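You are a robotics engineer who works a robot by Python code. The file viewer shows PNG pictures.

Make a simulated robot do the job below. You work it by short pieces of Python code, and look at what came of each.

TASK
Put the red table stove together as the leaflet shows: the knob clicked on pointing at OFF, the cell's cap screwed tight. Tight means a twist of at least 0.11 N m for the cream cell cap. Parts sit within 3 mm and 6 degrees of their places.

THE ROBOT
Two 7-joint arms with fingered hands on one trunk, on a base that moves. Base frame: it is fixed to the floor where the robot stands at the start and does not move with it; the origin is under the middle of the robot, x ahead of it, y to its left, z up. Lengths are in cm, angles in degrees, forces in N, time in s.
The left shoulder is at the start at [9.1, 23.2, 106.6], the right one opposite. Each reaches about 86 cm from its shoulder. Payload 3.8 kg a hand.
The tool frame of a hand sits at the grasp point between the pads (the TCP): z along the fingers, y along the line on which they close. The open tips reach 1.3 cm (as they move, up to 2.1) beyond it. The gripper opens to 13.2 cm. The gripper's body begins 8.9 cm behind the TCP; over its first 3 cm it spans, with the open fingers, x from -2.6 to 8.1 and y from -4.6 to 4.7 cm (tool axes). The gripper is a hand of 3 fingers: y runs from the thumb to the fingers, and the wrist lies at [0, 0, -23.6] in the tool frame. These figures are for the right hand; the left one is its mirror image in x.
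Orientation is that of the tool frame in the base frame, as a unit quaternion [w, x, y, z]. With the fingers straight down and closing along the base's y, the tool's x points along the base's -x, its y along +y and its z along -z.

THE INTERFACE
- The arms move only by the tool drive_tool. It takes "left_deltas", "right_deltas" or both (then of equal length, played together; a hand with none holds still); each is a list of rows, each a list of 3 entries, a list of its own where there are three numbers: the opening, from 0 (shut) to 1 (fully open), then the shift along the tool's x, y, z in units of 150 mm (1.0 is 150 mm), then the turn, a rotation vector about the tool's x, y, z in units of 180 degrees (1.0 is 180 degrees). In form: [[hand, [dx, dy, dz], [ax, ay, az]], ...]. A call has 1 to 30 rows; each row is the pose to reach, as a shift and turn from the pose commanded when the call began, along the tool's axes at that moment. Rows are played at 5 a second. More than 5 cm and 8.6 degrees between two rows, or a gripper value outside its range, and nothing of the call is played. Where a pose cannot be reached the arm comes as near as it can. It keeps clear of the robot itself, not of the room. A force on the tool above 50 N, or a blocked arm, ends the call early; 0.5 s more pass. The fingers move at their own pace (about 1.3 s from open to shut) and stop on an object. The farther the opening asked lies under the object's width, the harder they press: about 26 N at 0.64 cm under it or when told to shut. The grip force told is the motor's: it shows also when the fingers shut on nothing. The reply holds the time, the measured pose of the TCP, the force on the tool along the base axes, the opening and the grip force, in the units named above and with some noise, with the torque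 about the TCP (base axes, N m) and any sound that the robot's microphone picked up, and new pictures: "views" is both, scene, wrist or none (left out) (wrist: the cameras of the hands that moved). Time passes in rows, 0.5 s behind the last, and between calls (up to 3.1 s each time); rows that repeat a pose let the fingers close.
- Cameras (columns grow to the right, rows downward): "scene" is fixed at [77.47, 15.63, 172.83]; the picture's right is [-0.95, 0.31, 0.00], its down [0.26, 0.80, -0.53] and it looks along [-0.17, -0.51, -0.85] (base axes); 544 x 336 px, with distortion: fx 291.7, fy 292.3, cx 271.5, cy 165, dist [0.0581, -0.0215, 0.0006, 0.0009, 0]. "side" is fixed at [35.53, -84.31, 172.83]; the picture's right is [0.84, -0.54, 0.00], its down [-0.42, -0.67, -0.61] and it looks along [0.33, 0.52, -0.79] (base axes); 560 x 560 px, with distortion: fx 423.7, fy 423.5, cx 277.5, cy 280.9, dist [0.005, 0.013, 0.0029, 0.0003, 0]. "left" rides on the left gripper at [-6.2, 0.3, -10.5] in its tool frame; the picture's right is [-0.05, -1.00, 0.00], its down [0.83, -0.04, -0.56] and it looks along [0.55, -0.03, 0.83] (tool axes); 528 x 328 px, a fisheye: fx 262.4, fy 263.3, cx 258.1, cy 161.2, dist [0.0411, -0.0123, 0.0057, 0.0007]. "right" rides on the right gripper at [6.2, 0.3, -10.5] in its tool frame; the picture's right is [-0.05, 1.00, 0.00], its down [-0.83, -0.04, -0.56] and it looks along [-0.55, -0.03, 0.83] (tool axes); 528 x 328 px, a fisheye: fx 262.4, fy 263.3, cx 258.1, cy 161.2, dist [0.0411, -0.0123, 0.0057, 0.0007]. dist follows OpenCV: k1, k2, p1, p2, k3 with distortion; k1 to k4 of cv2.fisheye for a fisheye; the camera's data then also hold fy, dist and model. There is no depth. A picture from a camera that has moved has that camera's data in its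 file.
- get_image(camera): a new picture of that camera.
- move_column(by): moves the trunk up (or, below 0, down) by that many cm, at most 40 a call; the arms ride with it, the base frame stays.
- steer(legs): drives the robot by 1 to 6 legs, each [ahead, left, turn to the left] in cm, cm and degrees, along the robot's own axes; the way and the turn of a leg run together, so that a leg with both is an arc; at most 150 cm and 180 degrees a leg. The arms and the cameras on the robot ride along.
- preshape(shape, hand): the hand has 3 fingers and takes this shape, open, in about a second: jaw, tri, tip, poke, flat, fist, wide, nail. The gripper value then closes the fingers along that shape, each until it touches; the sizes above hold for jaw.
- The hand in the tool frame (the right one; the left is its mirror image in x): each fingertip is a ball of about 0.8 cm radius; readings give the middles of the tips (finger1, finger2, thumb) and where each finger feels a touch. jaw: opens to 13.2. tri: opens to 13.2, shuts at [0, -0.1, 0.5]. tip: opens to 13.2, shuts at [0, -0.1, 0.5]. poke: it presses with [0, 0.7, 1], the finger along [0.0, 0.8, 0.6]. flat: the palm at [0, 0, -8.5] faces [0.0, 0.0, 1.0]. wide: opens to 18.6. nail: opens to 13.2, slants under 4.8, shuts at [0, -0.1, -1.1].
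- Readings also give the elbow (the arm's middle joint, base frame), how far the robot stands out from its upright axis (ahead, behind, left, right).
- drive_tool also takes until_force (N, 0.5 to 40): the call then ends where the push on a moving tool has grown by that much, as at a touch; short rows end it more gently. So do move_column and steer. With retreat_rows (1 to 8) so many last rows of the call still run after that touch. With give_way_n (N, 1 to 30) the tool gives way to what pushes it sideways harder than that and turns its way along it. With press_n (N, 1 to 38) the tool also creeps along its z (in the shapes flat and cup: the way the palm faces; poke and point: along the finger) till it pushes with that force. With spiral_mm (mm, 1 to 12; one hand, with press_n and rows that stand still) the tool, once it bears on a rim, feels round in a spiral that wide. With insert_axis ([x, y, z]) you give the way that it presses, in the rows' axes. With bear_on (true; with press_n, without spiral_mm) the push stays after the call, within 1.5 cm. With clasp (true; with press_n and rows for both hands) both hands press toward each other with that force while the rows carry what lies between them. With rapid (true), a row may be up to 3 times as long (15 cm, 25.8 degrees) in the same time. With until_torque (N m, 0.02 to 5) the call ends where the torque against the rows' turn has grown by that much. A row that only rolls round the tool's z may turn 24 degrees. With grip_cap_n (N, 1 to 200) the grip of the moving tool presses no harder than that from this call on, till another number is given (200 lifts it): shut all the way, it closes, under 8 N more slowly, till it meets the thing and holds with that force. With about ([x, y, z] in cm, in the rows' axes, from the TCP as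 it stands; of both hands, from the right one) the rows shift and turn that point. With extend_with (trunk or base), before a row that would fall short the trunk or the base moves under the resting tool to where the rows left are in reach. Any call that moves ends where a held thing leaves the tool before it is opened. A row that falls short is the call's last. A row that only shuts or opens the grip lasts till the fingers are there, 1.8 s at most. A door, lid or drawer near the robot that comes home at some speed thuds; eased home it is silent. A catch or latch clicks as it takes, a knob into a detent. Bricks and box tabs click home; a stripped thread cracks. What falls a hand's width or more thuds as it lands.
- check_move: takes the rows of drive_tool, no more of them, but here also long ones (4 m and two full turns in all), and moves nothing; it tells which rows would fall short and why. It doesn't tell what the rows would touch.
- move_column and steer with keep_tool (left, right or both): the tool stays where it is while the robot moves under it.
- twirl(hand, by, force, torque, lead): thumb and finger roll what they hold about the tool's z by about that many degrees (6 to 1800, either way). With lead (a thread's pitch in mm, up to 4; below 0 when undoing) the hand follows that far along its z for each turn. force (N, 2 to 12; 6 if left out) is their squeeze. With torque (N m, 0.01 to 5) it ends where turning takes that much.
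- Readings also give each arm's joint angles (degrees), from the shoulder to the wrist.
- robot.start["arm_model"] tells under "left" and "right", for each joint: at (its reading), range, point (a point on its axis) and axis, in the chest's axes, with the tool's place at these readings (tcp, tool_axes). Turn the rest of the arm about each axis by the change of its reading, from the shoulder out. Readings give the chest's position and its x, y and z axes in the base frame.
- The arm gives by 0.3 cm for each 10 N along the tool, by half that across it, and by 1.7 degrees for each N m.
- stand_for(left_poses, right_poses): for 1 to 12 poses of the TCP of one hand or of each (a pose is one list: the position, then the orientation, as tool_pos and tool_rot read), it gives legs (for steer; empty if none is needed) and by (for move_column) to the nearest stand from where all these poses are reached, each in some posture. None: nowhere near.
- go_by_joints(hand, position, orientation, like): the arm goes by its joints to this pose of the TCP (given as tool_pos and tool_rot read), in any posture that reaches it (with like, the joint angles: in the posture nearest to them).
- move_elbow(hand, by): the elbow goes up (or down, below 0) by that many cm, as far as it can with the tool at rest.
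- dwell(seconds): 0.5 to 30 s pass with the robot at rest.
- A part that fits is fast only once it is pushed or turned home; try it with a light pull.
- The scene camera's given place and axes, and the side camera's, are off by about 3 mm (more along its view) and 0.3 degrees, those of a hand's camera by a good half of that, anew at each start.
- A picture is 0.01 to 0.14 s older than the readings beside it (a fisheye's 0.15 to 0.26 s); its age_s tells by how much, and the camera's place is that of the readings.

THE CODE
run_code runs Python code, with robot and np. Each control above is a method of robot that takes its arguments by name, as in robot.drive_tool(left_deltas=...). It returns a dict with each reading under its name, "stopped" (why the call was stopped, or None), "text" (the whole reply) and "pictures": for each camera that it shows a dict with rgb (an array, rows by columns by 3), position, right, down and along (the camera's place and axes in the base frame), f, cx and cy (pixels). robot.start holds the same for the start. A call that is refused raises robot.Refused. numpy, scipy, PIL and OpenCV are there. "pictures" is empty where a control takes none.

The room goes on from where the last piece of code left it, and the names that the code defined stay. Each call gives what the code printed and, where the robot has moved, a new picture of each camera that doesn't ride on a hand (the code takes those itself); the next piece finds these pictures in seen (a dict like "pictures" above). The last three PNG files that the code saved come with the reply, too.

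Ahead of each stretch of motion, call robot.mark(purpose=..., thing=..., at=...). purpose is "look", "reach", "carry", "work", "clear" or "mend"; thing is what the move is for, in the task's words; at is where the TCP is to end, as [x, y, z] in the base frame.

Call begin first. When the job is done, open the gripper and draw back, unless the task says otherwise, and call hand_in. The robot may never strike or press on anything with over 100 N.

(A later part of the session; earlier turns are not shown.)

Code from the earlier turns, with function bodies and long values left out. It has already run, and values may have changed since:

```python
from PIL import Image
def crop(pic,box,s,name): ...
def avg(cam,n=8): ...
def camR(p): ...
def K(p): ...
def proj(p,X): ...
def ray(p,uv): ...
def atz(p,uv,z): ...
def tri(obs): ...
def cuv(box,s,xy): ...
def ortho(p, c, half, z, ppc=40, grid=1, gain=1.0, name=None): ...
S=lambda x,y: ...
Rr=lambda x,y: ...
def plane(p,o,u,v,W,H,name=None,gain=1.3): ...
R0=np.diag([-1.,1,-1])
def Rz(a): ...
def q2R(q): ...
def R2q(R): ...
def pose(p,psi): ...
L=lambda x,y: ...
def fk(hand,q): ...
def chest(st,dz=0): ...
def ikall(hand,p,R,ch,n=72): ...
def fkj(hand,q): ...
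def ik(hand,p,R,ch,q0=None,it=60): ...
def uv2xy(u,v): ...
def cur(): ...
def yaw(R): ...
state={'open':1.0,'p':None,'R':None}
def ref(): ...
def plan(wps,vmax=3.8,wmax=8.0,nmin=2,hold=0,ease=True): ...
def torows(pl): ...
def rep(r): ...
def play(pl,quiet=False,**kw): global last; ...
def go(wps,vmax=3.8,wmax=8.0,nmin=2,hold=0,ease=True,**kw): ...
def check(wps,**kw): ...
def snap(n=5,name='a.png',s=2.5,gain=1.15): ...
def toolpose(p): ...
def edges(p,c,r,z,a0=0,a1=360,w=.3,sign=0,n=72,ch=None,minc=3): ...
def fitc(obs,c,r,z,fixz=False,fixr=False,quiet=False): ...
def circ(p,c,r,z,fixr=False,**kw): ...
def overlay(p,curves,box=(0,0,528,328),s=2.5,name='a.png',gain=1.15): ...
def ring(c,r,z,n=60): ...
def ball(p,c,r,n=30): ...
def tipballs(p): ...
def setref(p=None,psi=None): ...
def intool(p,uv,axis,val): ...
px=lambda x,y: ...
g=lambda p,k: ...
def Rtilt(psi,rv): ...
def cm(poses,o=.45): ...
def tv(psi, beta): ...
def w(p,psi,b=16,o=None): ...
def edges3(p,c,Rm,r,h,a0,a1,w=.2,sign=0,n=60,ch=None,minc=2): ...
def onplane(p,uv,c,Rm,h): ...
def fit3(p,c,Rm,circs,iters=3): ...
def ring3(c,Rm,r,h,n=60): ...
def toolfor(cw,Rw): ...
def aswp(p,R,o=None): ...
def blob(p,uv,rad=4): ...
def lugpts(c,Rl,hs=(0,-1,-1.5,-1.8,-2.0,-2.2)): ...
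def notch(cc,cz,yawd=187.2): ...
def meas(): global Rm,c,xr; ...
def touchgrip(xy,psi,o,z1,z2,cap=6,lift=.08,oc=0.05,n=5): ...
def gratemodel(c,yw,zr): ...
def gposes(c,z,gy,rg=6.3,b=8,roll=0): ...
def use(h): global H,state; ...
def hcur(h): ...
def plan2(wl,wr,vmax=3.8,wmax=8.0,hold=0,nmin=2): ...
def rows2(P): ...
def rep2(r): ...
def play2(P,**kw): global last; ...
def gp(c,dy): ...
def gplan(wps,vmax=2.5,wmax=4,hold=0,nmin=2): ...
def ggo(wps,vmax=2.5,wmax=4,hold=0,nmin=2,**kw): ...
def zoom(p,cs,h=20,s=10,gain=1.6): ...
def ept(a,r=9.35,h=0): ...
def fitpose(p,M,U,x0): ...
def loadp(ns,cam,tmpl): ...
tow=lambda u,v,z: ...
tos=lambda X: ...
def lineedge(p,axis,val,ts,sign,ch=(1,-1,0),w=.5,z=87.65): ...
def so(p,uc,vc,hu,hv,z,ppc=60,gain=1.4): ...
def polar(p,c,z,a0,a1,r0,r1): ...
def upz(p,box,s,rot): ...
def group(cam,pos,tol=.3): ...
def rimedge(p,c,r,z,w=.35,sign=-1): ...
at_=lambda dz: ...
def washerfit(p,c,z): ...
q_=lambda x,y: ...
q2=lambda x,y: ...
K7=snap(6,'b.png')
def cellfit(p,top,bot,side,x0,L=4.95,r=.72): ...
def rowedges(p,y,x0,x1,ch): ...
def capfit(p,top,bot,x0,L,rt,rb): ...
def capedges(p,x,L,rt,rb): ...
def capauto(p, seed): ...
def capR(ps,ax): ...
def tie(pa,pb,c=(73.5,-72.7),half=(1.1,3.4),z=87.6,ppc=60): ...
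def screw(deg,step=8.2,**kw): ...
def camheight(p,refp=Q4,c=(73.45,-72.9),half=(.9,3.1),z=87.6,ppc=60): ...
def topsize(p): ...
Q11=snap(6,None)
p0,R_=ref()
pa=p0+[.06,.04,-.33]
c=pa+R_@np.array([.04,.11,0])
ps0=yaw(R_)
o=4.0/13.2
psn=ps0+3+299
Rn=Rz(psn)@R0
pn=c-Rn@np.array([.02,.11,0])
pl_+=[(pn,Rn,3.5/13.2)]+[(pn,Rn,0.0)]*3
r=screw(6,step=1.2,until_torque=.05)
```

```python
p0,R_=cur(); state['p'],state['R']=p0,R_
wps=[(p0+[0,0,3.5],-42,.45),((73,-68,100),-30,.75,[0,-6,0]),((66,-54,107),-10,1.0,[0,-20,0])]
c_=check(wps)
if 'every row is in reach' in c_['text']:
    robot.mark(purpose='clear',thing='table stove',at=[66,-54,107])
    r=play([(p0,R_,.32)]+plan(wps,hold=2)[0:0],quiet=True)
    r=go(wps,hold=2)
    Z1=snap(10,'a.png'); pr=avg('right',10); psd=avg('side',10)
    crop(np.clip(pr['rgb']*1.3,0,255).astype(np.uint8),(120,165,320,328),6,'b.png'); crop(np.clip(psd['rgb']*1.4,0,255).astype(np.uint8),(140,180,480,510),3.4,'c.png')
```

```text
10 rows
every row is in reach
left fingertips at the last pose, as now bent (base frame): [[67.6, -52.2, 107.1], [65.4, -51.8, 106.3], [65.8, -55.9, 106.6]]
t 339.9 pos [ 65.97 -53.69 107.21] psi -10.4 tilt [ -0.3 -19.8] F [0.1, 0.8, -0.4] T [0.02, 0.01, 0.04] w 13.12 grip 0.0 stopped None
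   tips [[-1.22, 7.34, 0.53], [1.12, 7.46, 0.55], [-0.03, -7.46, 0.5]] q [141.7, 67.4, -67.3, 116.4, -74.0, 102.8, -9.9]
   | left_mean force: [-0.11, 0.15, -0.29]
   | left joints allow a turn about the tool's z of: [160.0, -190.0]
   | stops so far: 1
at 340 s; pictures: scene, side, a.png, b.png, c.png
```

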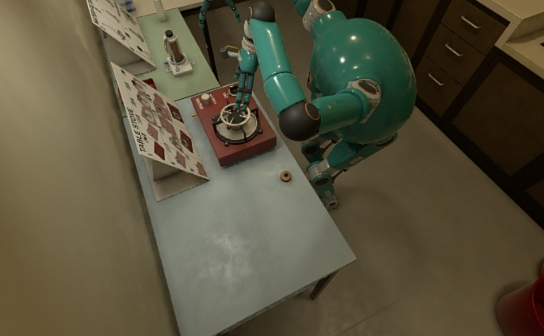

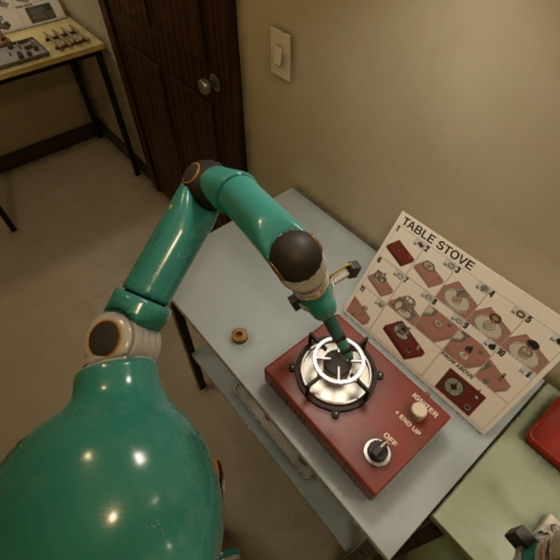

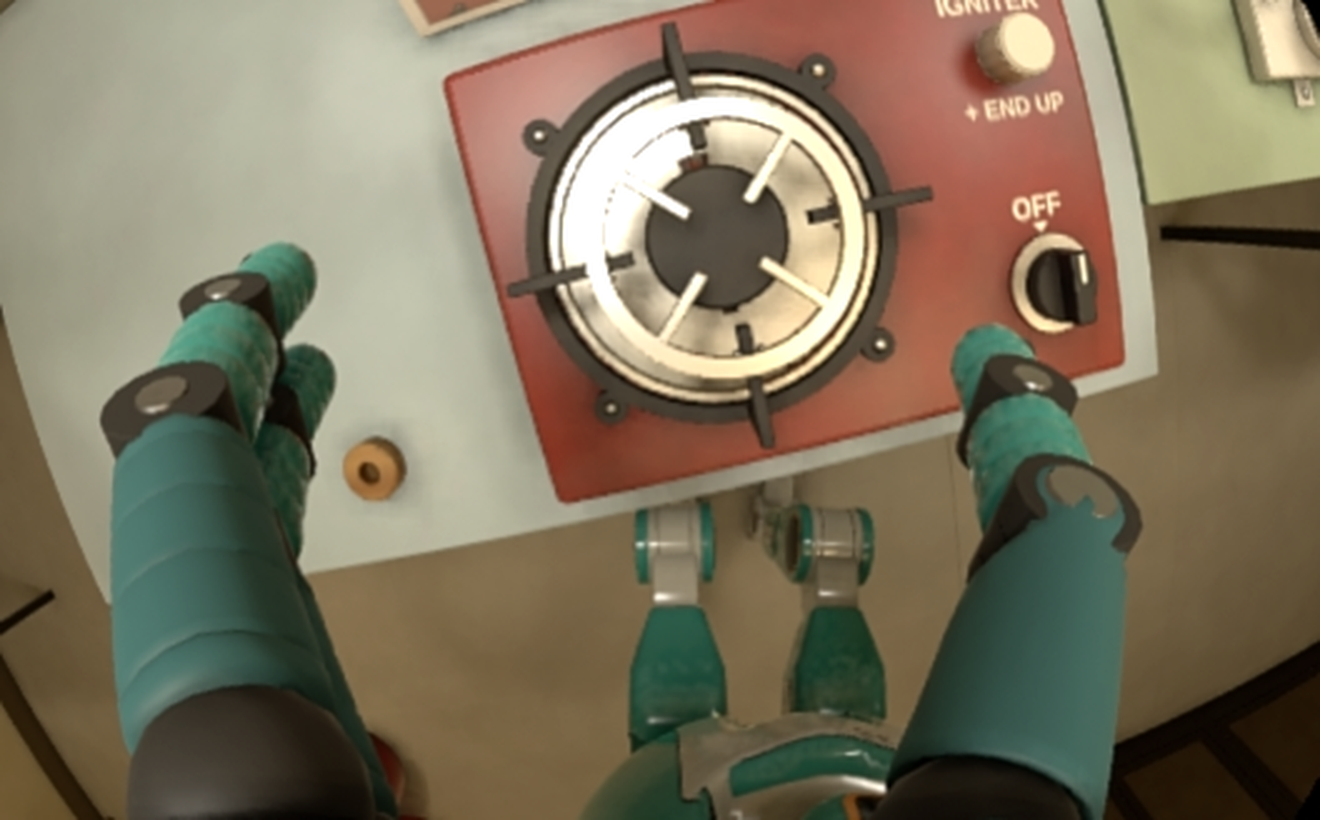

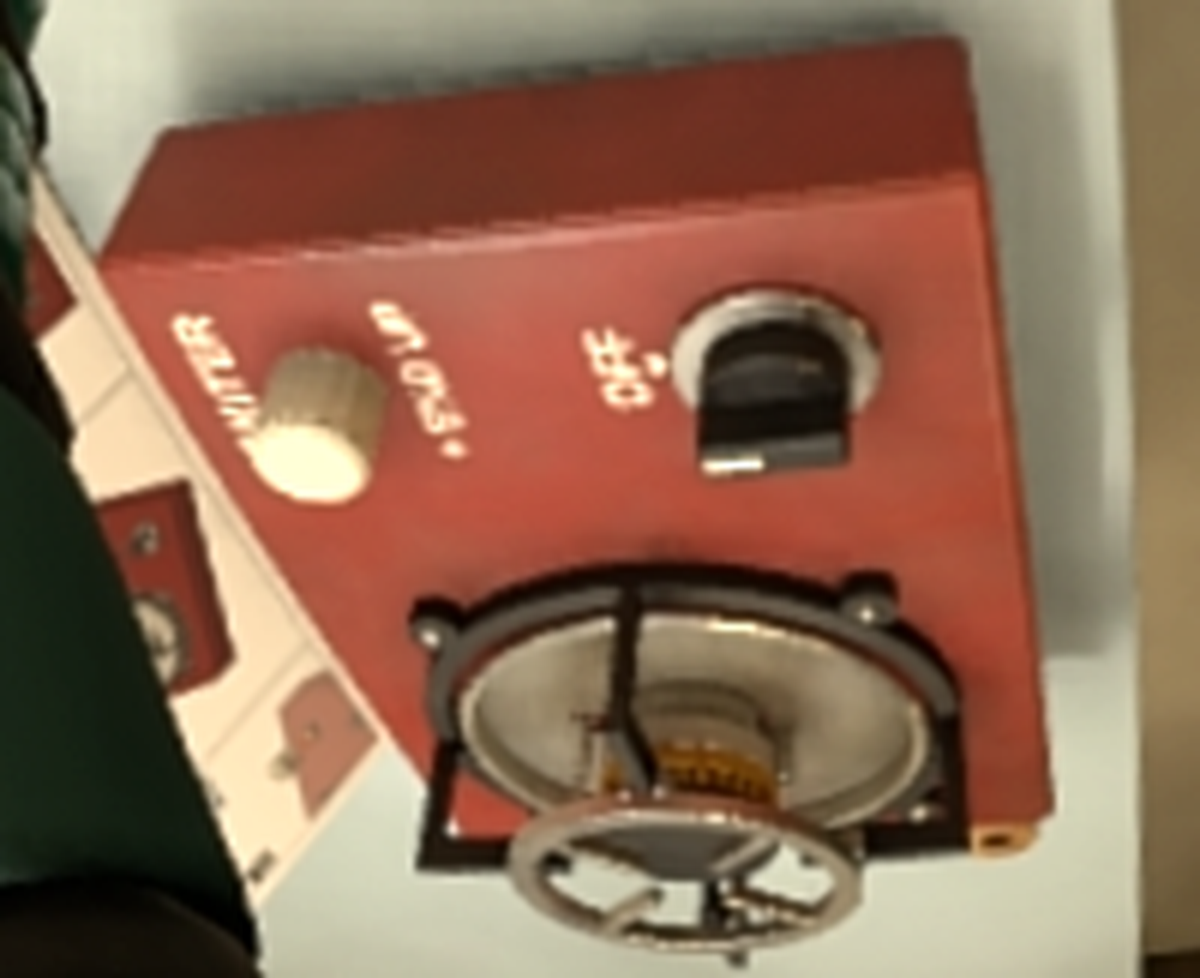

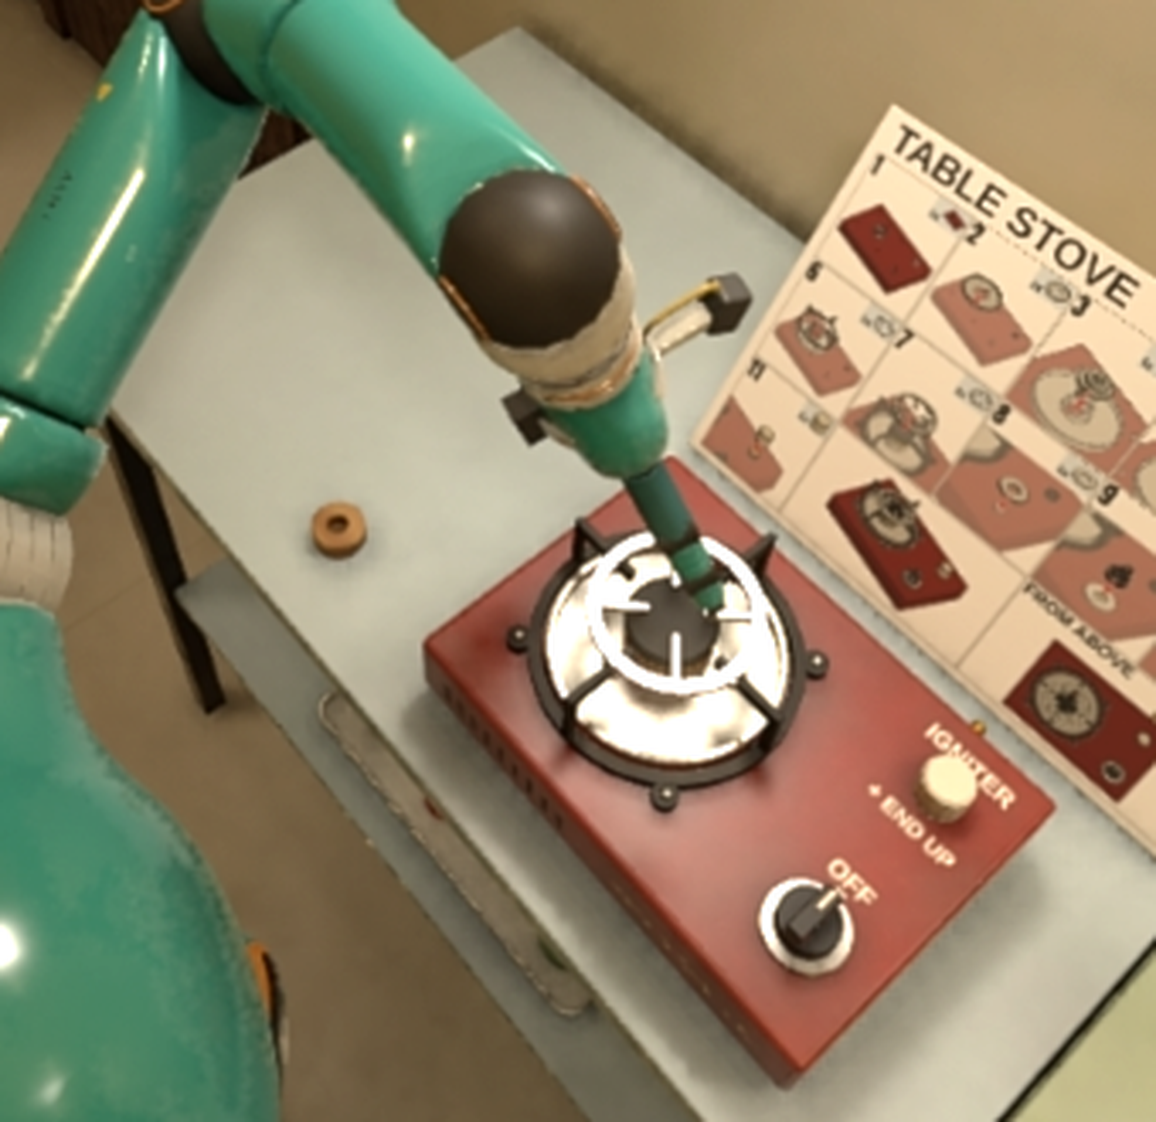

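```python
pins=np.array([atz(Z1,px(*u),88.75) for u in((540,135),(819,70),(880,343),(611,408))]); pc=pins.mean(0)[:2]; print('pins centre',pc.round(2))
for nm,r_,z,sg,w in(('tray',7.5,88.9,-1,.3),('black cap',2.95,92.45,1,.35)):
    e=edges(Z1,pc,r_,z,0,360,w=w,sign=sg,ch=(0,1,0),n=120,minc=8); x=fitc([(Z1,e)],pc,r_,z,fixz=True,quiet=True); print(nm,'offset',(x[:2]-pc).round(2),'r',x[2].round(2))
sp=np.array([atz(Z1,px(*u),94.05) for u in((688,215),(749,200),(762,261),(701,275))]); print('ring offset',(sp.mean(0)[:2]-pc).round(2),'spokes',np.degrees(np.arctan2(*(sp[0]-sp[2])[1::-1])).round(1))
a=ortho(K7,(64.7,-73.9),5.5,90.6,ppc=55,grid=0,gain=1.5); b=ortho(Z1,pc,11,93.8,ppc=27.5,grid=0,gain=1.0); Image.fromarray(np.hstack([a,b])).save('a.png')
f0,f1=atz(K7,px(659,221),90.6),atz(K7,px(652,360),90.6); print('knob',np.degrees(np.arctan2(*(f0-f1)[1::-1])).round(1),'stove',np.degrees(np.arctan2(*((pins[0]+pins[1]-pins[2]-pins[3]))[1::-1])).round(1))
print('holder',atz(Z1,px(369,472),81.42).round(1))
```

```text
pins centre [ 68.2  -56.31]
tray offset [-0.06  0.03] r 7.58
black cap offset [0.01 0.17] r 2.94
ring offset [-0.06 -0.03] spokes 52.2
knob 8.2 stove 7.2
holder [ 56.5 -33.1  81.4]
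at 340 s; pictures: a.png
```

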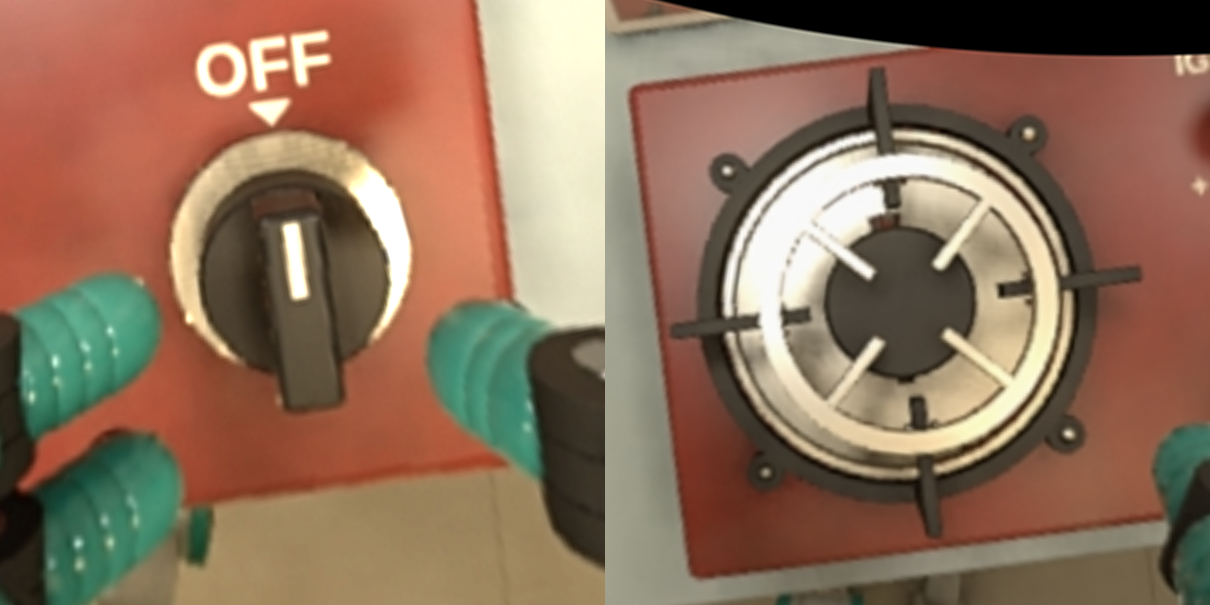

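Request:
hand_in()

```text
Handed in.
```

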